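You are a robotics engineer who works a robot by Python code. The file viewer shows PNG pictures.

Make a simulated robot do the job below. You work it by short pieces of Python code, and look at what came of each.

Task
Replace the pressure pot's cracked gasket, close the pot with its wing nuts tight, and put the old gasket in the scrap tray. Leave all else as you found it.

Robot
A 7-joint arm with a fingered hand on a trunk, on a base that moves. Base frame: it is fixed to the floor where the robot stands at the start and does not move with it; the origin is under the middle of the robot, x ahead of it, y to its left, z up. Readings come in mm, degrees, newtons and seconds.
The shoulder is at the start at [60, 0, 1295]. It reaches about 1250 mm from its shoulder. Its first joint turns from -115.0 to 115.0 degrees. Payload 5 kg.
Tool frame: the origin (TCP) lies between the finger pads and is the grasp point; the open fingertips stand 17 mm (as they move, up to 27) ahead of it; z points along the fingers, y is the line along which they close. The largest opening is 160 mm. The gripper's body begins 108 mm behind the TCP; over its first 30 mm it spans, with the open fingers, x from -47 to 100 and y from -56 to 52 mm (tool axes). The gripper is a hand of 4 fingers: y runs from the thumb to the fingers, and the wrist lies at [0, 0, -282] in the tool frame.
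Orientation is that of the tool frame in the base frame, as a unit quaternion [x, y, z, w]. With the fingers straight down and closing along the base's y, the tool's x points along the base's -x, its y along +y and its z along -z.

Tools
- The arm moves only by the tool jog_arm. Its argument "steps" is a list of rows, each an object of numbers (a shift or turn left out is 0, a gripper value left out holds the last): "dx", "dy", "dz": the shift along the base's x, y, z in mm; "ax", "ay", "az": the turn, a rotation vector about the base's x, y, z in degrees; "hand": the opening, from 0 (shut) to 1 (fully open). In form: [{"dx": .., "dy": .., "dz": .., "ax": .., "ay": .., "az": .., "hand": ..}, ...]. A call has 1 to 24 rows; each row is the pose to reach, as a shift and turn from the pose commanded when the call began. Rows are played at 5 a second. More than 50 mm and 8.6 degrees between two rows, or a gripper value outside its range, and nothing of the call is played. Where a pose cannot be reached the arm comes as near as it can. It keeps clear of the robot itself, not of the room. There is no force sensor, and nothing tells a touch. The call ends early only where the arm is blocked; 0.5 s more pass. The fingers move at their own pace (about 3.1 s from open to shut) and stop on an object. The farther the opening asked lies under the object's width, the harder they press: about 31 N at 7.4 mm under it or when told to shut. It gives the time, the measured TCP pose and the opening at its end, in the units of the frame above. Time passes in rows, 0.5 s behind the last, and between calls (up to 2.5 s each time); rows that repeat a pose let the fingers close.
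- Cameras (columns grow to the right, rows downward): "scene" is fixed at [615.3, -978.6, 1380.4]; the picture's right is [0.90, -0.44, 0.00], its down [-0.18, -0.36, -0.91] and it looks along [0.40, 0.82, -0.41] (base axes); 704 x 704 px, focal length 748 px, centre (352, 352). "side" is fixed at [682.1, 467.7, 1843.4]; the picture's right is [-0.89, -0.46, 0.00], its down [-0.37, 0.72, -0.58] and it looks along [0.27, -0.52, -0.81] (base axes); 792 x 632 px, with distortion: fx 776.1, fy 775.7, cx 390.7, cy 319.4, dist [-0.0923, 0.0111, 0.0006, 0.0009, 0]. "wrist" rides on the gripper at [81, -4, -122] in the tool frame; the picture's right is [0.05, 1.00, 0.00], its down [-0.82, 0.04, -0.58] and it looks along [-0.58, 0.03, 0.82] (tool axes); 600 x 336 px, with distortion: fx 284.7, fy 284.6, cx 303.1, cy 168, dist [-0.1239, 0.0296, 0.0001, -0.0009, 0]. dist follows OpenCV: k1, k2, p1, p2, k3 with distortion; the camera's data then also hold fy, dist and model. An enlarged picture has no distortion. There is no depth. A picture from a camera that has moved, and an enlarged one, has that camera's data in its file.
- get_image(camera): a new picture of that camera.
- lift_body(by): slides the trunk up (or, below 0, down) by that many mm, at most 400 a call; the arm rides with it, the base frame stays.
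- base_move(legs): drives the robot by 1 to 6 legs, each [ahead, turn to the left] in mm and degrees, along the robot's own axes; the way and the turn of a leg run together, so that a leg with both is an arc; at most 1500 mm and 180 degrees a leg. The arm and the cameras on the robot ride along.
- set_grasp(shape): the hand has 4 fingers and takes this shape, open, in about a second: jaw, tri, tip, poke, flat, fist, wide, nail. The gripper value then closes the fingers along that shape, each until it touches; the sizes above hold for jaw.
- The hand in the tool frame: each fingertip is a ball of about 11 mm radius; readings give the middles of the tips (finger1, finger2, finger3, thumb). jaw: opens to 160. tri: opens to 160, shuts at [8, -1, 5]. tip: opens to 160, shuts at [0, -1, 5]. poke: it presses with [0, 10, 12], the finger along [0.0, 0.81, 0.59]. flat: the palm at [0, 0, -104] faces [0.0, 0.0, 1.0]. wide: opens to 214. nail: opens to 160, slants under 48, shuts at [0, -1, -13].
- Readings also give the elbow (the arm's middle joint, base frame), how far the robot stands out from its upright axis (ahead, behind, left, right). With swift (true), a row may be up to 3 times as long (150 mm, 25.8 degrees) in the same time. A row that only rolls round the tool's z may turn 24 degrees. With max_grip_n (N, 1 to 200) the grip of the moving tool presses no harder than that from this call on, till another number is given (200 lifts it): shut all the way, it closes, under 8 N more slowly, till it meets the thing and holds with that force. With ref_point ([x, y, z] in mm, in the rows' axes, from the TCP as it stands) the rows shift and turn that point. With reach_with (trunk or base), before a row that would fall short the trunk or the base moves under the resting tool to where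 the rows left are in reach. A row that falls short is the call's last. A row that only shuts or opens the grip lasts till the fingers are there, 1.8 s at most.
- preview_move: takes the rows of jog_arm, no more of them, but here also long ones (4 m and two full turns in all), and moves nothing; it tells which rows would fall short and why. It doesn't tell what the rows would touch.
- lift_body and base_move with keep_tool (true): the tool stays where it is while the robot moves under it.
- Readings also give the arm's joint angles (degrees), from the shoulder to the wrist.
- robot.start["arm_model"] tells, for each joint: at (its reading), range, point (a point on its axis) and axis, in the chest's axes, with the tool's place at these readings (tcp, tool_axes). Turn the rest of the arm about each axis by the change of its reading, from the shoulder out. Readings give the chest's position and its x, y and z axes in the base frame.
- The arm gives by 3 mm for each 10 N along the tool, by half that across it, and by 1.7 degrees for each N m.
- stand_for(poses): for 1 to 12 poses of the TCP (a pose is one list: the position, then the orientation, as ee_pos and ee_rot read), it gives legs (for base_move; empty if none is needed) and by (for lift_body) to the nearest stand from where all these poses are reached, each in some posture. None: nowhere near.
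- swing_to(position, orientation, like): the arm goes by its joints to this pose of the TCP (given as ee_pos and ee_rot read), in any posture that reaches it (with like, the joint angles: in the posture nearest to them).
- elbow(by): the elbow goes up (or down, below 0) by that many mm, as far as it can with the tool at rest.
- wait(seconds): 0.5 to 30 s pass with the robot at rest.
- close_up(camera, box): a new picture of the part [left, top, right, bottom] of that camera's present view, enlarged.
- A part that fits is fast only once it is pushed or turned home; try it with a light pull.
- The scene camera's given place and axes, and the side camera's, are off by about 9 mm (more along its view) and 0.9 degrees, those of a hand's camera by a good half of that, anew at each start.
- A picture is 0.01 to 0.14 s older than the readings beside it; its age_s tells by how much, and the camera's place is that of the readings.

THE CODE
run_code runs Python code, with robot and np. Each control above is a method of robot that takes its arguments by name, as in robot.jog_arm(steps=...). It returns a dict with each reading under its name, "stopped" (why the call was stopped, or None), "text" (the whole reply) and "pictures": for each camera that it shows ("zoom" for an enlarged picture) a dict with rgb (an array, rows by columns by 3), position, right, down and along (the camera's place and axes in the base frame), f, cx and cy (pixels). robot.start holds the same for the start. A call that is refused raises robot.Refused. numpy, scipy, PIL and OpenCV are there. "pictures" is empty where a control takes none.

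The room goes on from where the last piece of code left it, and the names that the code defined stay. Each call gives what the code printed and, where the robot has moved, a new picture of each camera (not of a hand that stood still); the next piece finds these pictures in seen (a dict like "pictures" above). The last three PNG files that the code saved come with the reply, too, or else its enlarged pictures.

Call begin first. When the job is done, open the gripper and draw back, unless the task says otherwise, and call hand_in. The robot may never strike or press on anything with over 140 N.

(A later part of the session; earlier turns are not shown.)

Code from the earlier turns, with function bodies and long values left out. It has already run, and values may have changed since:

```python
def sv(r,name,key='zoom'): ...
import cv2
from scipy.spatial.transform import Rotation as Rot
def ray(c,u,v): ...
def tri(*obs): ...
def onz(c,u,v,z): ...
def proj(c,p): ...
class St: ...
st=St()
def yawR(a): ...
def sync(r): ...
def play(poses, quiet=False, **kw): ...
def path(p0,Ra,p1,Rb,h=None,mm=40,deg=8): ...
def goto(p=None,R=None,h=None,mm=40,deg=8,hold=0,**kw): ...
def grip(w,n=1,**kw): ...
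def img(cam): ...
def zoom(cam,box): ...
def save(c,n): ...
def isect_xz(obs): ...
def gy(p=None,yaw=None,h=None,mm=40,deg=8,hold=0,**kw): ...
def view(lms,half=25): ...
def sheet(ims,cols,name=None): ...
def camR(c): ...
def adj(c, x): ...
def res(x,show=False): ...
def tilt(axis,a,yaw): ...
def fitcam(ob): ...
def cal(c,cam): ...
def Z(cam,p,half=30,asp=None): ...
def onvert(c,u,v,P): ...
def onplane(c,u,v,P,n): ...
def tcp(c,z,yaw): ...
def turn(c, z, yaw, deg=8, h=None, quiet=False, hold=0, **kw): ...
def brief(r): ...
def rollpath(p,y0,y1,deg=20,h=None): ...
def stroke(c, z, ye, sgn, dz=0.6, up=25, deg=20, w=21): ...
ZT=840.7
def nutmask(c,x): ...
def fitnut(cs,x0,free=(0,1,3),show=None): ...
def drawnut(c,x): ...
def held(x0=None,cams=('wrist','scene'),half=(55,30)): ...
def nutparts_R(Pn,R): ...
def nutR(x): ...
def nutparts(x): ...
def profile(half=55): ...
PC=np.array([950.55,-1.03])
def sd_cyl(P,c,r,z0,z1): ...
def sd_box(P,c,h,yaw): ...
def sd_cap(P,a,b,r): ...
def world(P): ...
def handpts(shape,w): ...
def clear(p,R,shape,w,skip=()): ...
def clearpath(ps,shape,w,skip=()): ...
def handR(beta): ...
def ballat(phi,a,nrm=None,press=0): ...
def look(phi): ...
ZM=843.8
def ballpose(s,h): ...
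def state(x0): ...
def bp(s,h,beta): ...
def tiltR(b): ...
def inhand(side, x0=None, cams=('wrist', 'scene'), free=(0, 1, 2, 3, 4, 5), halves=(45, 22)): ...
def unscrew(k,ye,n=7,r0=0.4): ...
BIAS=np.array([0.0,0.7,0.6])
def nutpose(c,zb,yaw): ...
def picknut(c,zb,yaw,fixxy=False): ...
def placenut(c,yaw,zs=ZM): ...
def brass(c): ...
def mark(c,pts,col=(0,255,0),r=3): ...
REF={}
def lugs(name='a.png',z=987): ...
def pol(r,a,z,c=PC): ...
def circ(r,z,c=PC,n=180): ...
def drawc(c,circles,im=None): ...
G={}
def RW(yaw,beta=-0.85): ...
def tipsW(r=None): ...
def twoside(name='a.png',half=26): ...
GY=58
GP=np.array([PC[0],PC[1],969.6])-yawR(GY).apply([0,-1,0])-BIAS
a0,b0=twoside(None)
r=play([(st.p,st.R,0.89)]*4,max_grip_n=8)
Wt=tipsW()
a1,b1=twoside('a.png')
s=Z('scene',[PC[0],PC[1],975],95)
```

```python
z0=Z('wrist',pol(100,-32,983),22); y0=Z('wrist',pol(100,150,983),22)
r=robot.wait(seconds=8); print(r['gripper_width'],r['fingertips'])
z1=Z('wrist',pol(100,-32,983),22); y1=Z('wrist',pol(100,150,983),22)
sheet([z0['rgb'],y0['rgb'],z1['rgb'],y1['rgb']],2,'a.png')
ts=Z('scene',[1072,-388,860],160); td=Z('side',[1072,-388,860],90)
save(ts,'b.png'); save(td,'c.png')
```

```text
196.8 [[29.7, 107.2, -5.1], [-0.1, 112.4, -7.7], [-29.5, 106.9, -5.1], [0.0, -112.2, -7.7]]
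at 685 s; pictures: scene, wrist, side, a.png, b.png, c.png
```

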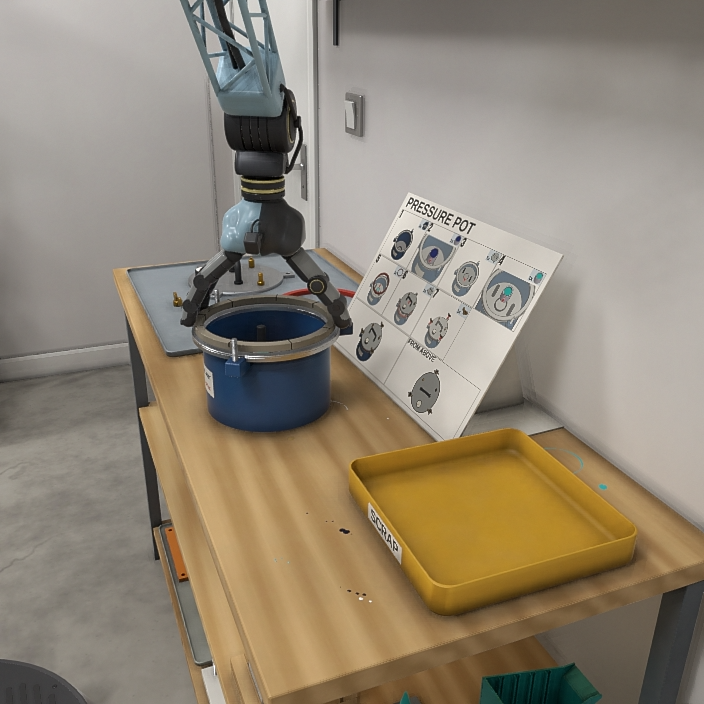

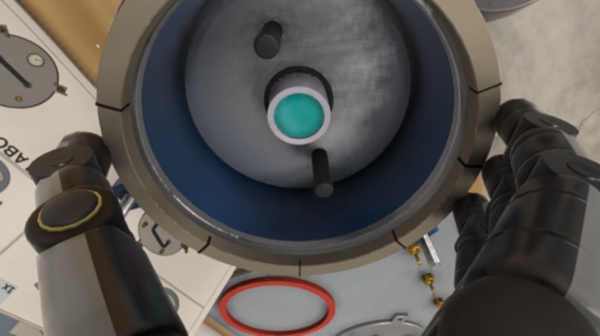

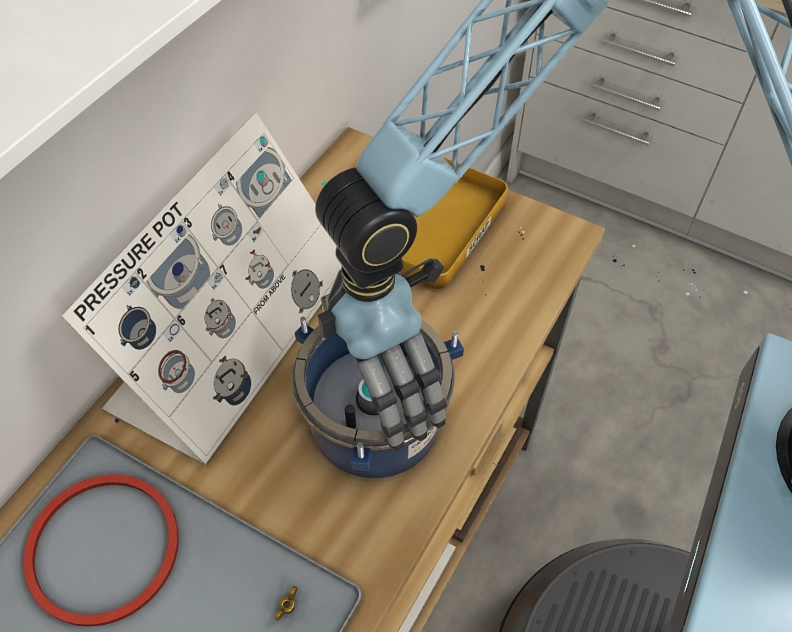

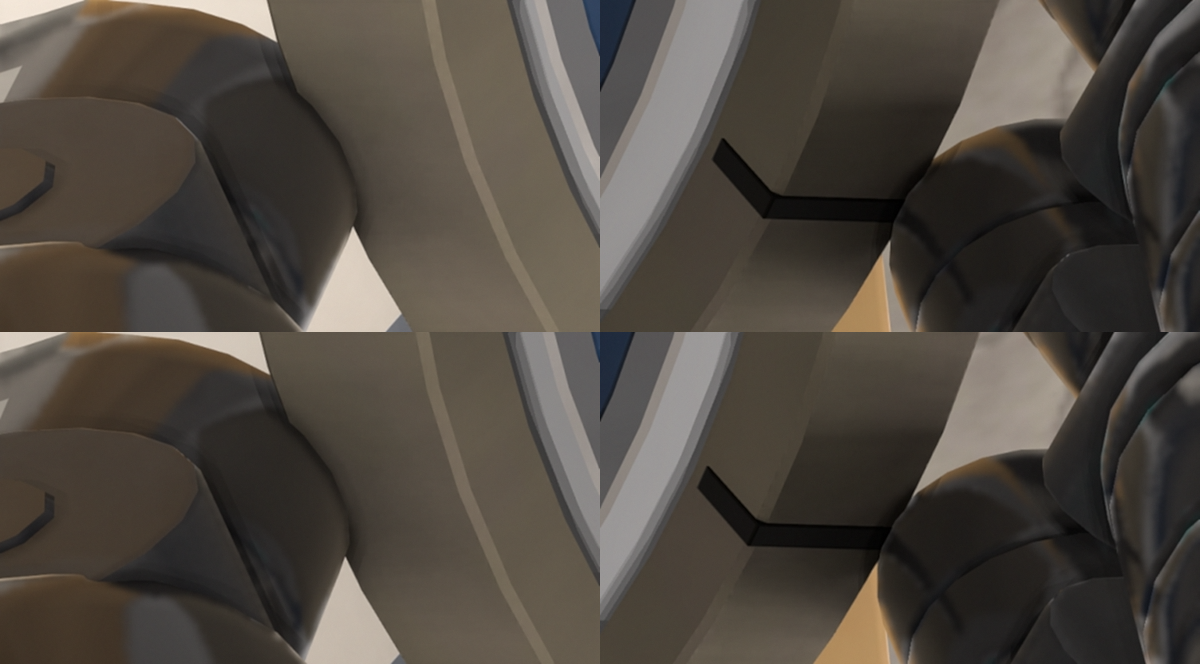

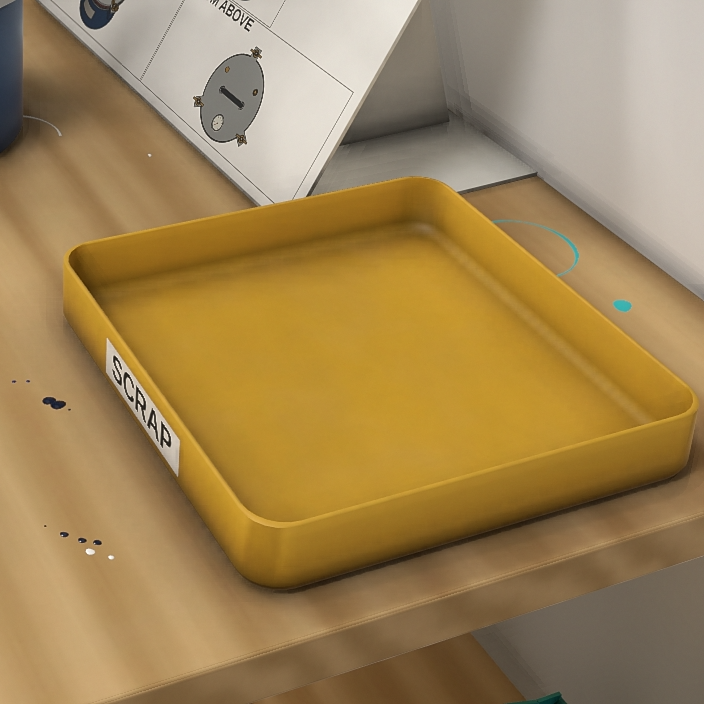

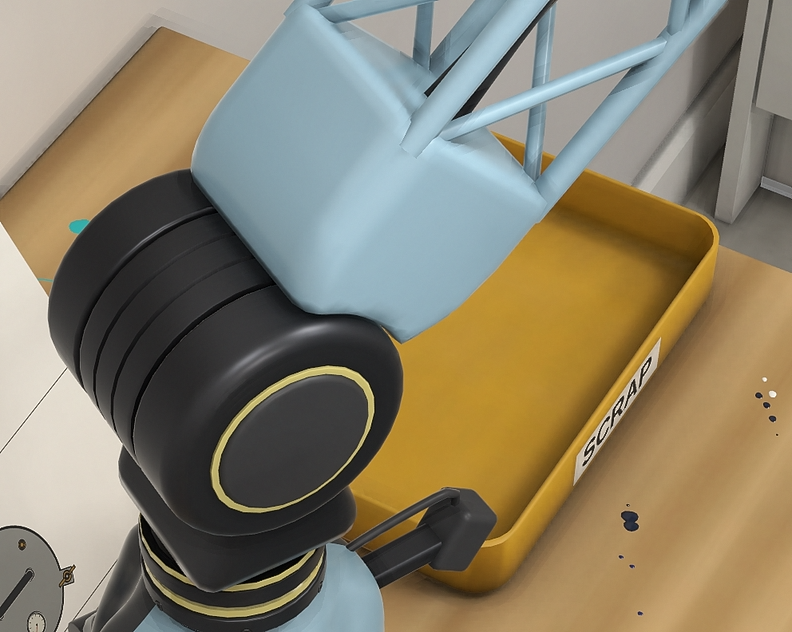

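```python
r=robot.wait(seconds=8); print(r['gripper_width'],r['fingertips'])
z2=Z('wrist',pol(100,-32,983),22); y2=Z('wrist',pol(100,150,983),22)
sheet([z1['rgb'],y1['rgb'],z2['rgb'],y2['rgb']],2,'a.png')
# tray rim outline (outer top edge) from the scene zoom
pts={'left':[(68,270),(150,385),(240,510)],'near':[(300,524),(480,474),(675,420)],'right':[(690,393),(570,287),(450,186)],'far':[(400,178),(240,211),(90,241)]}
for zt in (875,879):
    print(zt,{k:[onz(ts,*uv,zt)[:2].round(0).tolist() for uv in v] for k,v in pts.items()})
print(tri((ts,270,526),(td,714,228)), tri((ts,68,255),(td,490,545)))
print(onz(ts,275,588,ZT))
```

```text
196.8 [[29.7, 107.2, -5.1], [-0.1, 112.4, -7.7], [-29.5, 106.9, -5.1], [0.0, -112.2, -7.7]]
875 {'left': [[959.0, -272.0], [951.0, -384.0], [945.0, -482.0]], 'near': [[964.0, -501.0], [1058.0, -509.0], [1169.0, -517.0]], 'right': [[1191.0, -504.0], [1202.0, -405.0], [1211.0, -287.0]], 'far': [[1189.0, -266.0], [1079.0, -258.0], [984.0, -250.0]]}
879 {'left': [[956.0, -278.0], [949.0, -389.0], [942.0, -486.0]], 'near': [[961.0, -505.0], [1054.0, -512.0], [1164.0, -521.0]], 'right': [[1187.0, -508.0], [1197.0, -410.0], [1206.0, -293.0]], 'far': [[1184.0, -272.0], [1075.0, -264.0], [981.0, -256.0]]}
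(array([ 948.97, -500.42,  878.85]), [0.3, 0.3]) (array([ 964.3 , -263.09,  878.63]), [0.8, 0.8])
[ 954.15 -499.74  840.7 ]
at 693 s; pictures: scene, wrist, side, a.png
```

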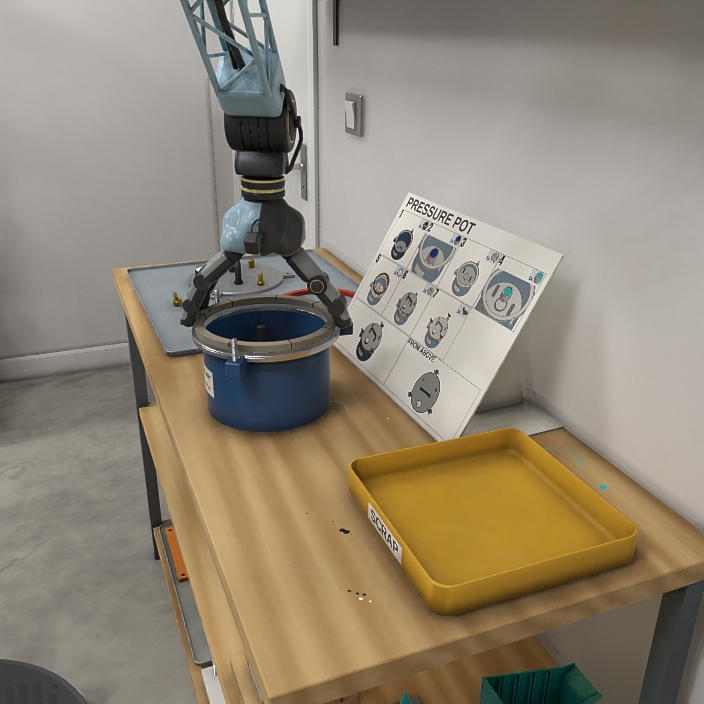

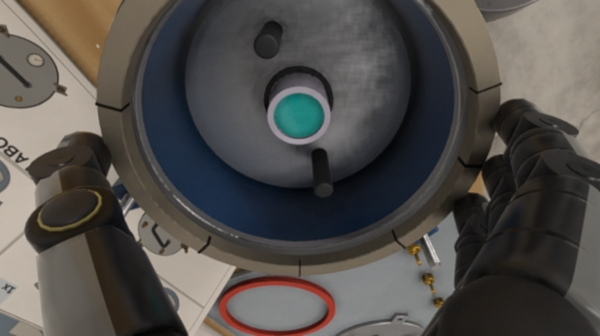

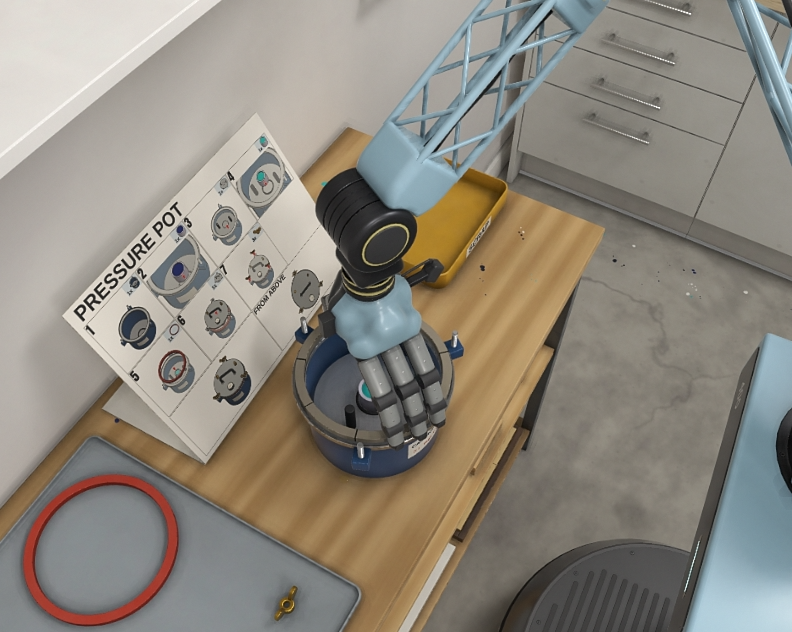

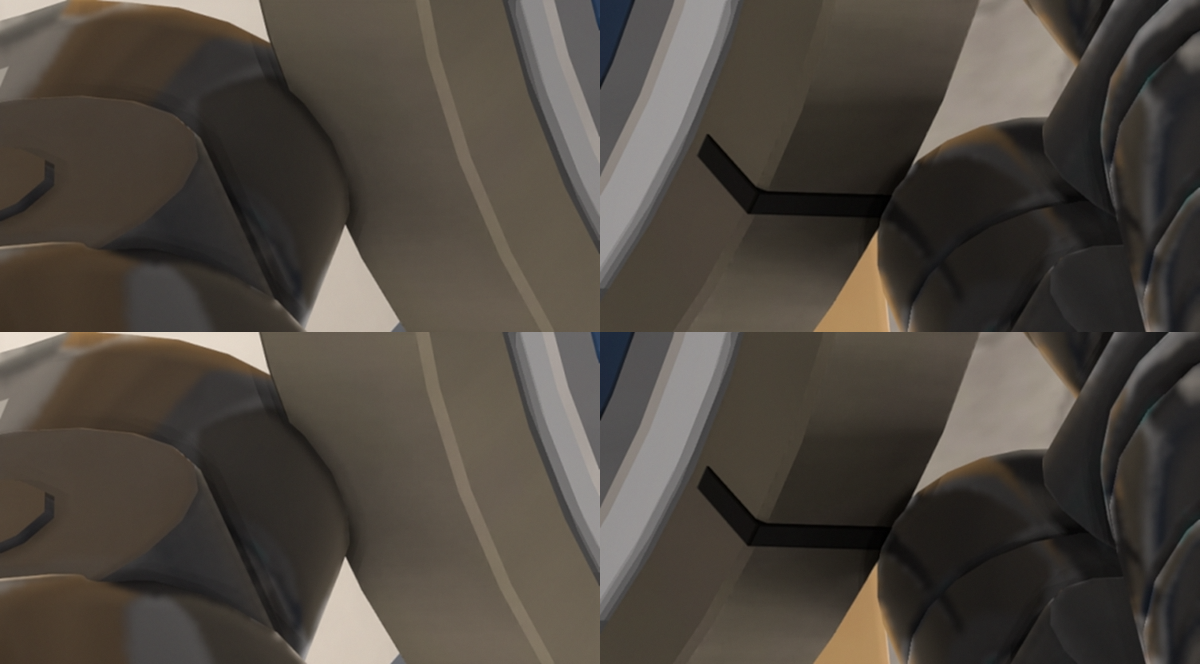

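```python
TY=40.7
TP=np.array([1073.5,-388.8,849.5])+yawR(TY).apply([0,-10,0])
print(robot.preview_move(steps=[dict(dx=float(TP[0]-st.p[0]),dy=float(TP[1]-st.p[1]),dz=float(TP[2]-st.p[2]),az=TY-GY)])['text'])
goto(GP+[0,0,20],mm=4,quiet=True)
goto(GP+[0,0,60],mm=8,quiet=True)
goto(GP+[3,-15,60],mm=7,quiet=True)
goto([TP[0],TP[1],1029],RW(TY),mm=18,deg=3); st.yaw=TY
goto(TP+[0,0,55],mm=15,hold=1)
s=Z('scene',[1072,-388,880],160); save(s,'b.png')
s=Z('side',[PC[0],PC[1],970],95); save(s,'a.png'); EMPTY={'side':s}
```

```text
every row is in reach
fingertips at the last pose, as now bent (base frame): [[988.0, -334.0, 856.0], [1007.0, -311.0, 860.0], [1033.0, -295.0, 857.0], [1153.0, -481.0, 856.0]]
t 701.9 cmd [1080.  -396.4 1029. ] yaw 58 dp [1.6 1.7 1.4] dr [ 0.3 -0.3  0. ] w 196.8 J7 -126.9 f2 [-0.1, 112.4, -7.7] th [0.3, -111.0, -8.1] 
t 704.0 cmd [1080.  -396.4  904.5] yaw 40.7 dp [-0.4  0.9 -0.5] dr [ 0.2 -0.1  0. ] w 197.8 J7 -124.8 f2 [-0.1, 112.4, -7.7] th [0.3, -111.0, -8.1]
at 704 s; pictures: scene, wrist, side, b.png, a.png
```

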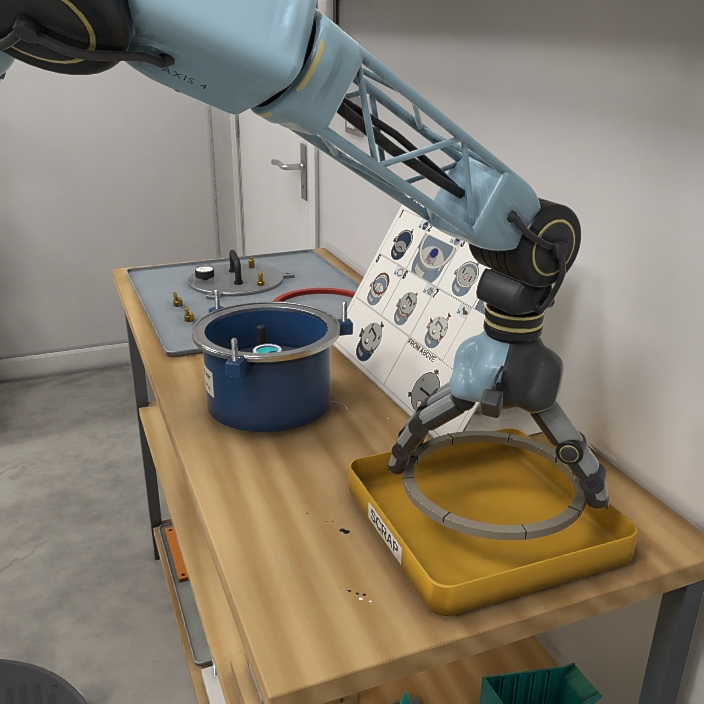

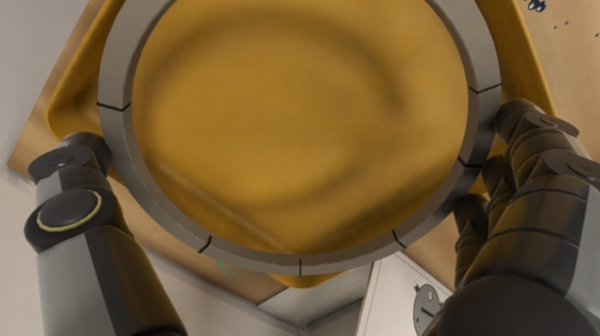

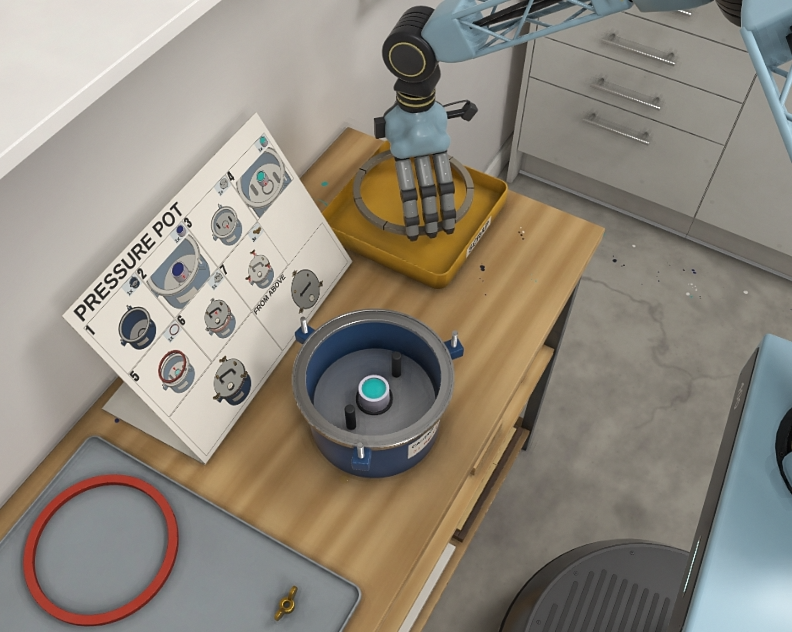

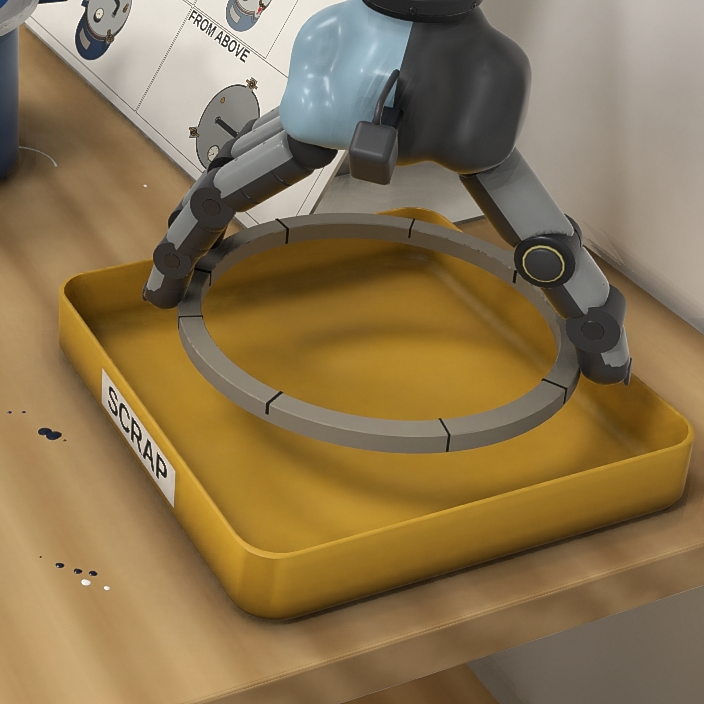

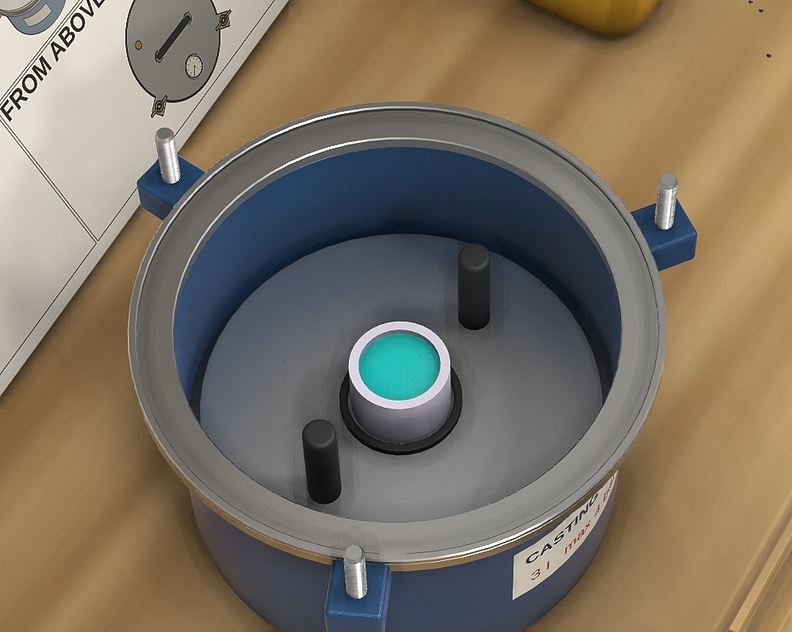

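```python
goto(TP+[0,0,10],mm=7,hold=1)
s1=Z('scene',[1072,-388,870],160)
r=goto(TP+[0,0,0.5],mm=2,hold=1)
s2=Z('scene',[1072,-388,870],160)
if not r['stopped']:
    play([(st.p,st.R,0.98)]*3)
    goto(TP+[0,0,50],mm=8,quiet=True)
    goto([1050,-380,1060],mm=30)
s3=Z('scene',[1072,-388,870],160)
sheet([cv2.resize(s['rgb'],(600,600)) for s in (s1,s2,s3)],3,'b.png')
```

```text
t 706.1 cmd [1080.  -396.4  859.5] yaw 40.7 dp [ 0.5  0.1 -0.9] dr [ 0.2 -0.2  0. ] w 197.9 J7 -124.3 f2 [-0.1, 112.4, -7.7] th [0.3, -111.0, -8.1] 
t 707.3 cmd [1080.  -396.4  850. ] yaw 40.7 dp [ 1.5 -1.   1.5] dr [ 0.2 -0.1  0. ] w 197.8 J7 -124.4 f2 [-0.1, 112.4, -7.7] th [0.3, -111.0, -8.1] 
t 708.9 cmd [1080.  -396.4  850. ] yaw 40.7 dp [ 1.5 -1.1  1. ] dr [ 0.2 -0.2  0. ] w 207.9 J7 -124.3 f2 [0.7, 114.5, -10.6] th [0.6, -118.6, -13.7] 
t 712.3 cmd [1050. -380. 1060.] yaw 40.7 dp [0.7 0.6 0.6] dr [ 0.2 -0.1  0. ] w 207.8 J7 -125.2 f2 [0.7, 114.5, -10.6] th [0.6, -118.6, -13.7]
at 712 s; pictures: scene, wrist, side, b.png
```

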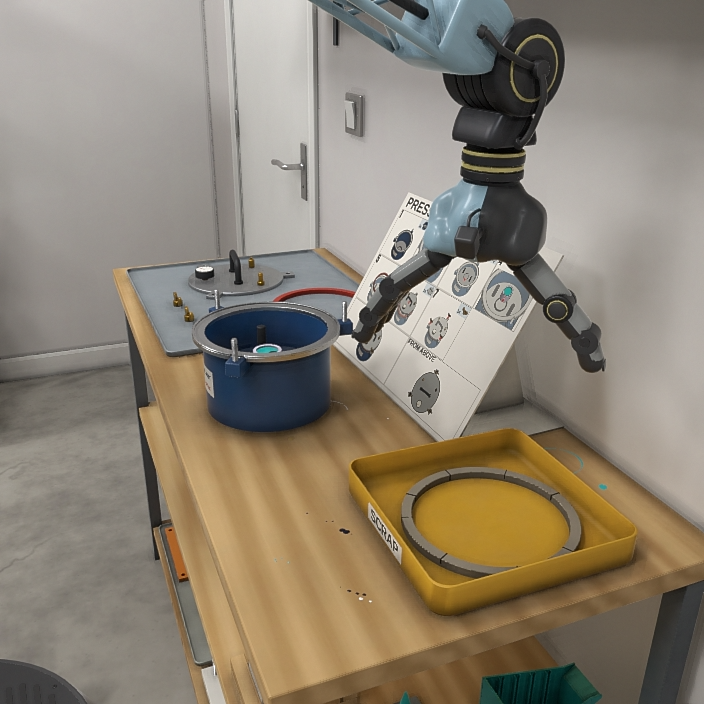

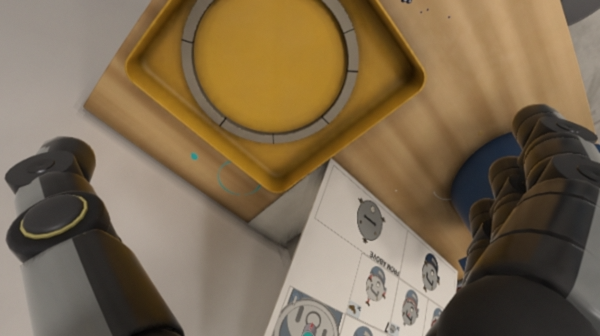

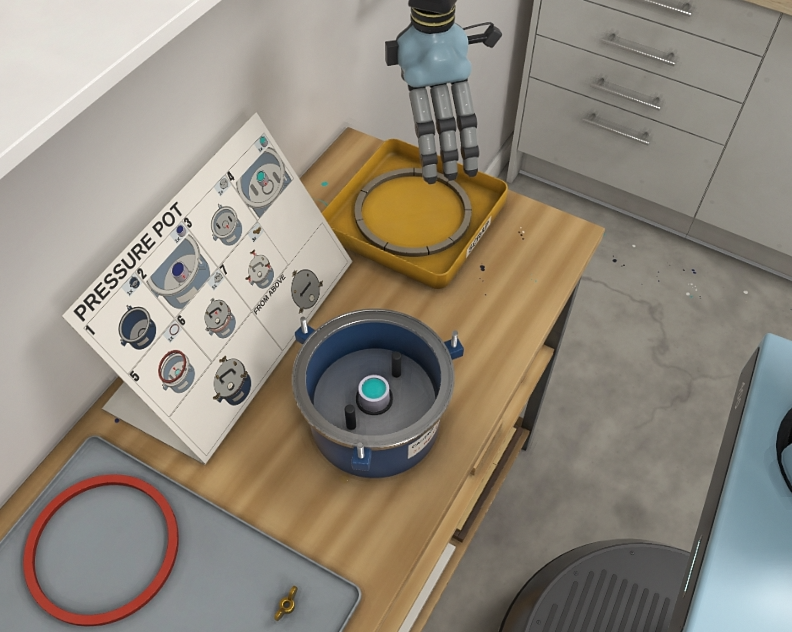

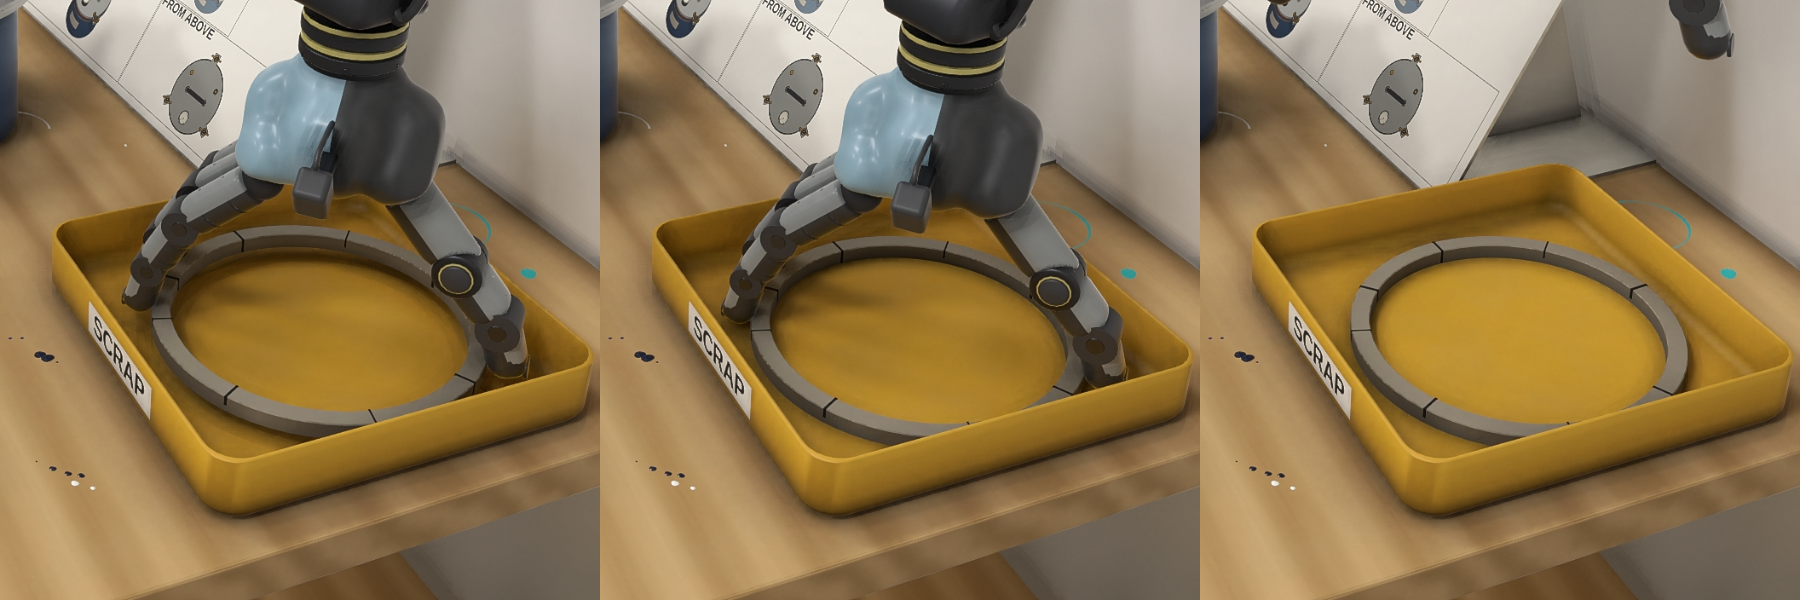

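```python
from scipy.optimize import least_squares
G['esl']=Z('scene',pol(97,165,968),18); G['esr']=Z('scene',pol(97,-25,968),18); G['esn']=Z('scene',pol(97,-115,968),18); G['esf']=Z('scene',pol(97,65,968),18)
cs=[circ(104.5,968,n=360),circ(108,968,n=360),circ(88.5,965.4,n=360),circ(104.5,965.4,n=360)]
sheet([cv2.resize(drawc(G[k],cs),(700,700)) for k in ('esl','esr','esn','esf')],2,'a.png')
NG=Z('side',[1180,340,850],85); save(NG,'b.png')
```

```text
at 712 s; pictures: a.png, b.png
```

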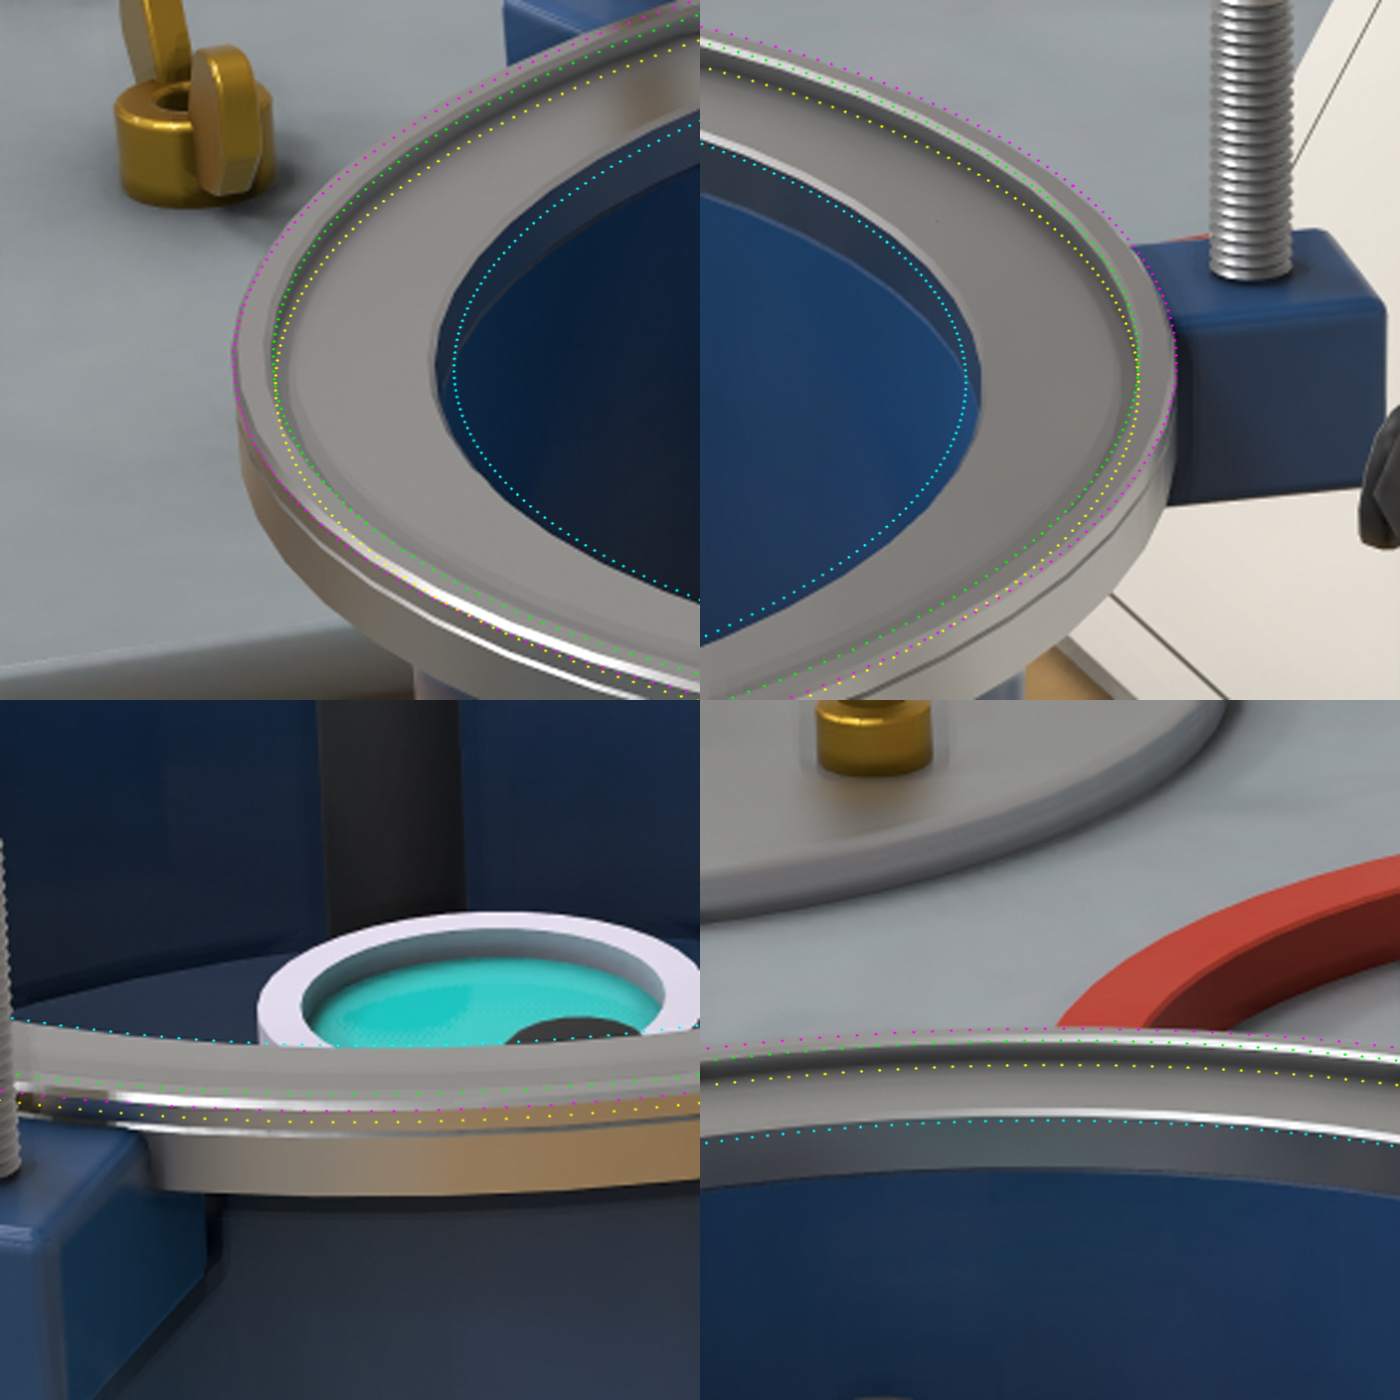

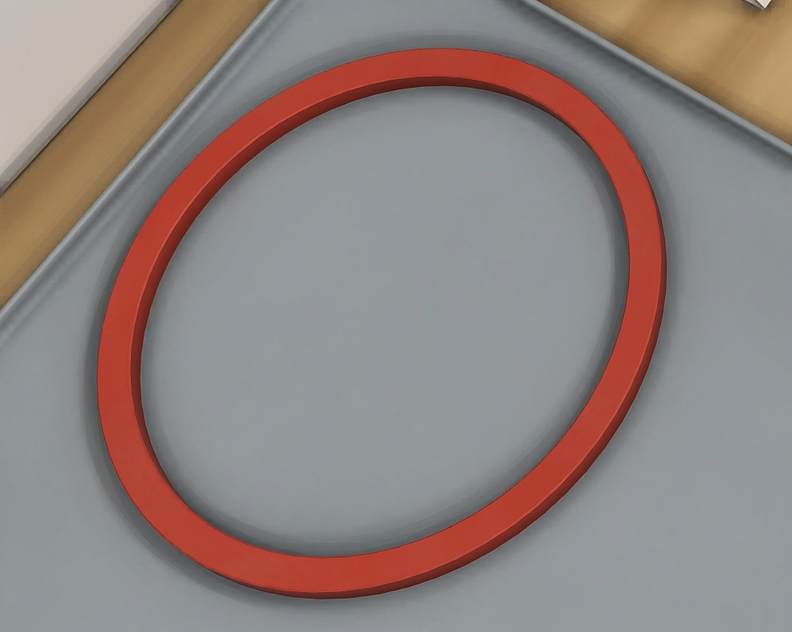

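```python
def redpts(c,step=4):
    im=c['rgb'].astype(float); s=(im[...,0]-im[...,1])/(im[...,0]+im[...,1]+20)
    m=((s>0.27)&(im[...,0]-im[...,1]>22)&(np.abs(im[...,1]-im[...,2])<0.30*(im[...,0]))).astype(np.uint8)
    m=cv2.morphologyEx(m,cv2.MORPH_OPEN,np.ones((3,3),np.uint8))
    cs,_=cv2.findContours(m,cv2.RETR_LIST,cv2.CHAIN_APPROX_NONE); H,W=m.shape
    P_=np.vstack([k[:,0,:] for k in cs if len(k)>120]).astype(float)
    P_=P_[(P_[:,0]>2)&(P_[:,0]<W-3)&(P_[:,1]>2)&(P_[:,1]<H-3)]
    return P_[::step]
def rays(c,uv):
    f=c['f']; fy=c.get('fy',f)
    if c.get('dist') is not None:
        K=np.array([[f,0,c['cx']],[0,fy,c['cy']],[0,0,1.]])
        p=cv2.undistortPointsIter(uv.reshape(-1,1,2).astype(float),K,np.array(c['dist'],float),None,None,(3,50,1e-9))[:,0]
    else: p=np.stack([(uv[:,0]-c['cx'])/f,(uv[:,1]-c['cy'])/fy],1)
    d=p[:,:1]*np.array(c['right'])+p[:,1:]*np.array(c['down'])+np.array(c['along'])
    return np.array(c['position'],float),d/np.linalg.norm(d,axis=1,keepdims=True)
def fitring(cs,x0,free):
    # x: cx,cy,zbottom,rx,ry (deg),Ro,Ri,H
    obs=[rays(c,redpts(c)) for c in cs]; x0=np.array(x0,float); free=list(free)
    def res(v):
        x=x0.copy(); x[free]=v; Rr=Rot.from_rotvec([x[3],x[4],0],degrees=True); out=[]
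        for o,d in obs:
            ol=Rr.inv().apply(o-x[:3]); dl=Rr.inv().apply(d)
            rr=[np.linalg.norm((ol+dl*((z-ol[2])/dl[:,2])[:,None])[:,:2],axis=1) for z in (0.3,x[7]-0.3)]
            eo=np.minimum(*rr)-x[5]; ei=np.maximum(*rr)-x[6]
            out.append(np.where(np.abs(eo)<np.abs(ei),eo,ei))
        return np.concatenate(out)
    v=x0[free]
    for sc in (5,1.5,0.4): v=least_squares(res,v,loss='cauchy',f_scale=sc).x
    x=x0.copy(); x[free]=v; e=res(v)
    return x,float(np.median(np.abs(e))),len(e)
o,d=rays(NG,redpts(NG)); Pp=o+d*((ZM+8-o[2])/d[:,2])[:,None]; c0=(Pp.max(0)+Pp.min(0))/2
print(c0,fitring([NG],[c0[0],c0[1],ZM,0,0,102.7,90.7,10],(0,1,5,6)))
```

```text
[1185.94  337.52  851.8 ] (array([1187.03,  337.59,  843.8 ,    0.  ,    0.  ,  102.61,   91.24,   10.  ]), 0.09927476170789618, 734)
at 712 s; pictures: none, as the robot has not moved
```

```python
print([onz(NG,*uv,ZM+3)[:2].round(0).tolist() for uv in [(0,345),(285,0),(515,5),(792,160)]])
NY=48; NC=np.array([1187.0,337.6])
NP=np.array([NC[0],NC[1],969.6-(965.6-ZM)])-yawR(NY).apply([0,0,0])-BIAS
d=NP-st.p
print(robot.preview_move(steps=[dict(dx=float(d[0]),dy=float(d[1]),dz=float(d[2]),az=NY-TY)])['text'])
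goto([985,-150,1060],RW(NY),h=1.0,mm=35,quiet=True); st.yaw=NY
goto([985,300,1050],mm=40,quiet=True)
goto([1100,330,950],mm=30)
print(st.r['elbow'])
wa=cal(img('wrist'),'wrist')
goto(NP+[0,0,60],mm=25,hold=1); print(st.r['elbow'])
wb=cal(img('wrist'),'wrist')
x0=[NC[0],NC[1],ZM,0,0,102.6,91,10]
for w in (wa,wb): print(fitring([w],x0,(0,1)),fitring([w],x0,(0,1,2)))
save(wa,'a.png')
```

```text
[[1308.0, 413.0], [1306.0, 256.0], [1222.0, 216.0], [1084.0, 220.0]]
every row is in reach
fingertips at the last pose, as now bent (base frame): [[1082.0, 392.0, 859.0], [1102.0, 414.0, 859.0], [1121.0, 437.0, 859.0], [1275.0, 258.0, 860.0]]
t 718.9 cmd [1100.  330.  950.] yaw 48 dp [ 0.6  1.6 -0.4] dr [0.2 0.2 0.1] w 212.3 J7 -74.9 f2 [0.3, 119.0, -12.4] th [-0.6, -119.4, -16.1] 
[893.1, -17.7, 1456.3]
t 720.4 cmd [1187.   336.9  907.2] yaw 48 dp [-1.   1.4 -0.2] dr [ 0.2  0.1 -0.1] w 212.3 J7 -84.6 f2 [0.3, 119.0, -12.4] th [-0.6, -119.4, -16.1] 
[911.6, 16.4, 1385.0]
(array([1186.26,  338.76,  843.8 ,    0.  ,    0.  ,  102.6 ,   91.  ,   10.  ]), 0.6339912962082153, 276) (array([1186.46,  338.74,  842.62,    0.  ,    0.  ,  102.6 ,   91.  ,   10.  ]), 0.37728197485530757, 276)
(array([1185.91,  338.71,  843.8 ,    0.  ,    0.  ,  102.6 ,   91.  ,   10.  ]), 0.6133395424136623, 270) (array([1186.15,  338.19,  842.09,    0.  ,    0.  ,  102.6 ,   91.  ,   10.  ]), 0.5019381800201899, 270)
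at 720 s; pictures: scene, wrist, side, a.png
```

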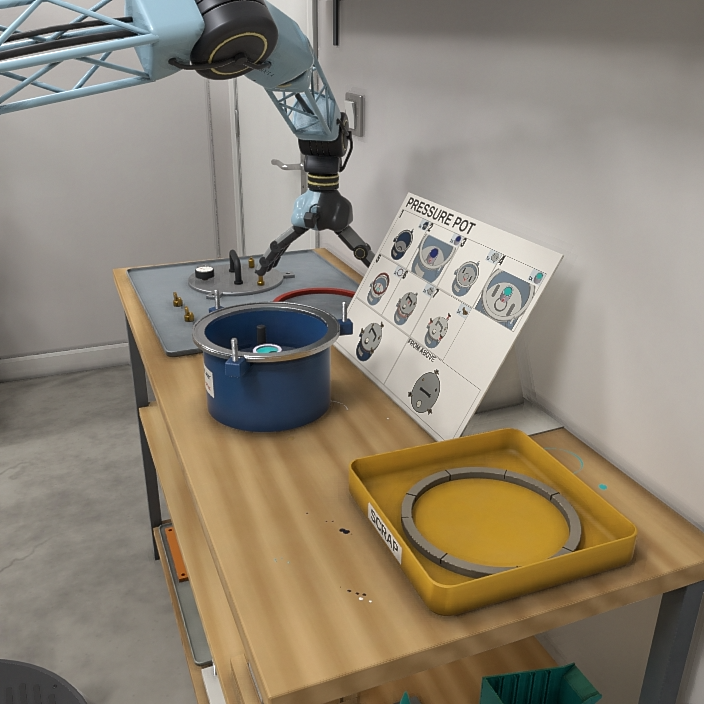

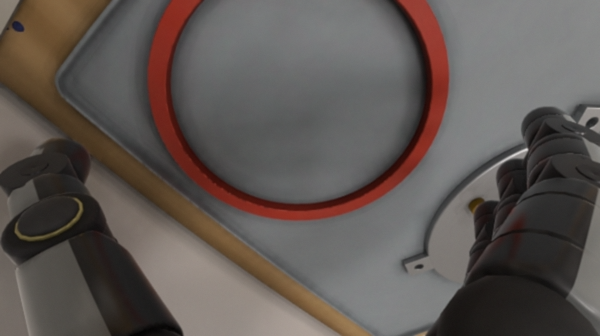

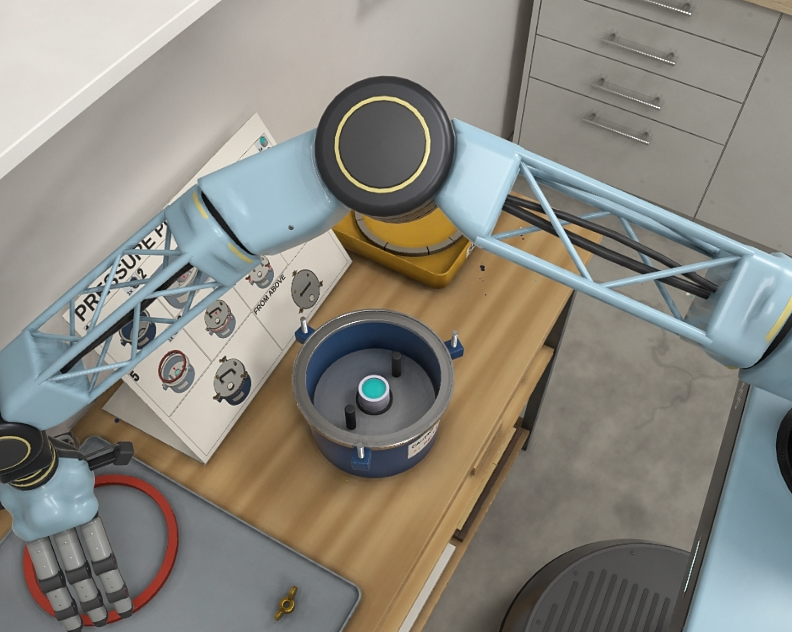

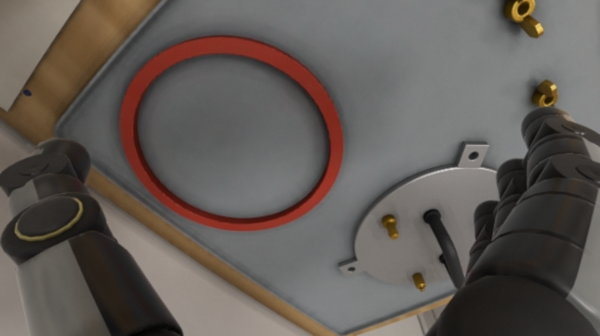

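```python
NC=np.array([1186.3,338.5]); NP=np.array([NC[0]+0.3,NC[1]-1.0,848.3])
goto(NP+[0,0,14],mm=10,quiet=True)
goto(NP,mm=3,hold=1)
w0=cal(img('wrist'),'wrist'); print(fitring([w0],x0,(0,1,2)))
r=play([(st.p,st.R,0.89)]*6,max_grip_n=8); print(r['fingertips'])
Wt=tipsW(); print(Wt.round(1), np.hypot(*(Wt[:,:2]-NC).T).round(1))
w1=cal(img('wrist'),'wrist'); print(fitring([w1],x0,(0,1,2)))
goto(NP+[0,0,8],mm=1.5,hold=1); print(st.r['fingertips'])
w2=cal(img('wrist'),'wrist'); print(fitring([w2],x0,(0,1,2)), fitring([w2],x0,(0,1,2,3,4)))
sheet([w0['rgb'],w1['rgb'],w2['rgb']],2,'a.png')
s=Z('scene',[1120,380,860],45); save(s,'b.png')
```

```text
t 723.6 cmd [1186.6  337.5  848.3] yaw 48 dp [ 0.5  1.  -0.5] dr [ 0.3 -0.  -0.1] w 212.3 J7 -84.8 f2 [0.3, 119.0, -12.4] th [-0.6, -119.4, -16.1] 
(array([1188.12,  339.09,  842.83,    0.  ,    0.  ,  102.6 ,   91.  ,   10.  ]), 0.3915601196352654, 350)
t 725.4 cmd [1186.6  337.5  848.3] yaw 48 dp [ 0.3 -0.6  1.5] dr [ 0.2 -0.2 -0.1] w 193.2 J7 -84.7 f2 [-0.5, 110.7, -6.9] th [-0.4, -110.1, -6.5] 
[[30.4, 108.8, -6.6], [-0.5, 110.7, -6.9], [-29.9, 108.1, -4.8], [-0.4, -110.1, -6.5]]
[[1085.9  387.2  857.9]
 [1105.2  411.4  858.4]
 [1126.8  431.5  856.4]
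 [1268.9  263.3  854.6]] [111.6 109.1 110.4 111.7]
(array([1185.8 ,  336.57,  843.3 ,    0.  ,    0.  ,  102.6 ,   91.  ,   10.  ]), 0.4635383049477326, 352)
t 727.3 cmd [1186.6  337.5  856.3] yaw 48 dp [ 0.2  0.4 -0.7] dr [0.5 0.2 0.1] w 190.1 J7 -85.1 f2 [-0.4, 106.7, -4.7] th [-0.4, -103.6, -1.5] 
[[30.3, 106.4, -4.3], [-0.4, 106.7, -4.7], [-29.6, 105.8, -3.3], [-0.4, -103.6, -1.5]]
(array([1179.8 ,  344.76,  845.78,    0.  ,    0.  ,  102.6 ,   91.  ,   10.  ]), 0.47359035950091766, 345) (array([1179.84,  345.37,  845.82,   -1.22,    0.26,  102.6 ,   91.  ,   10.  ]), 0.5380478869898582, 345)
at 727 s; pictures: scene, wrist, side, a.png, b.png
```

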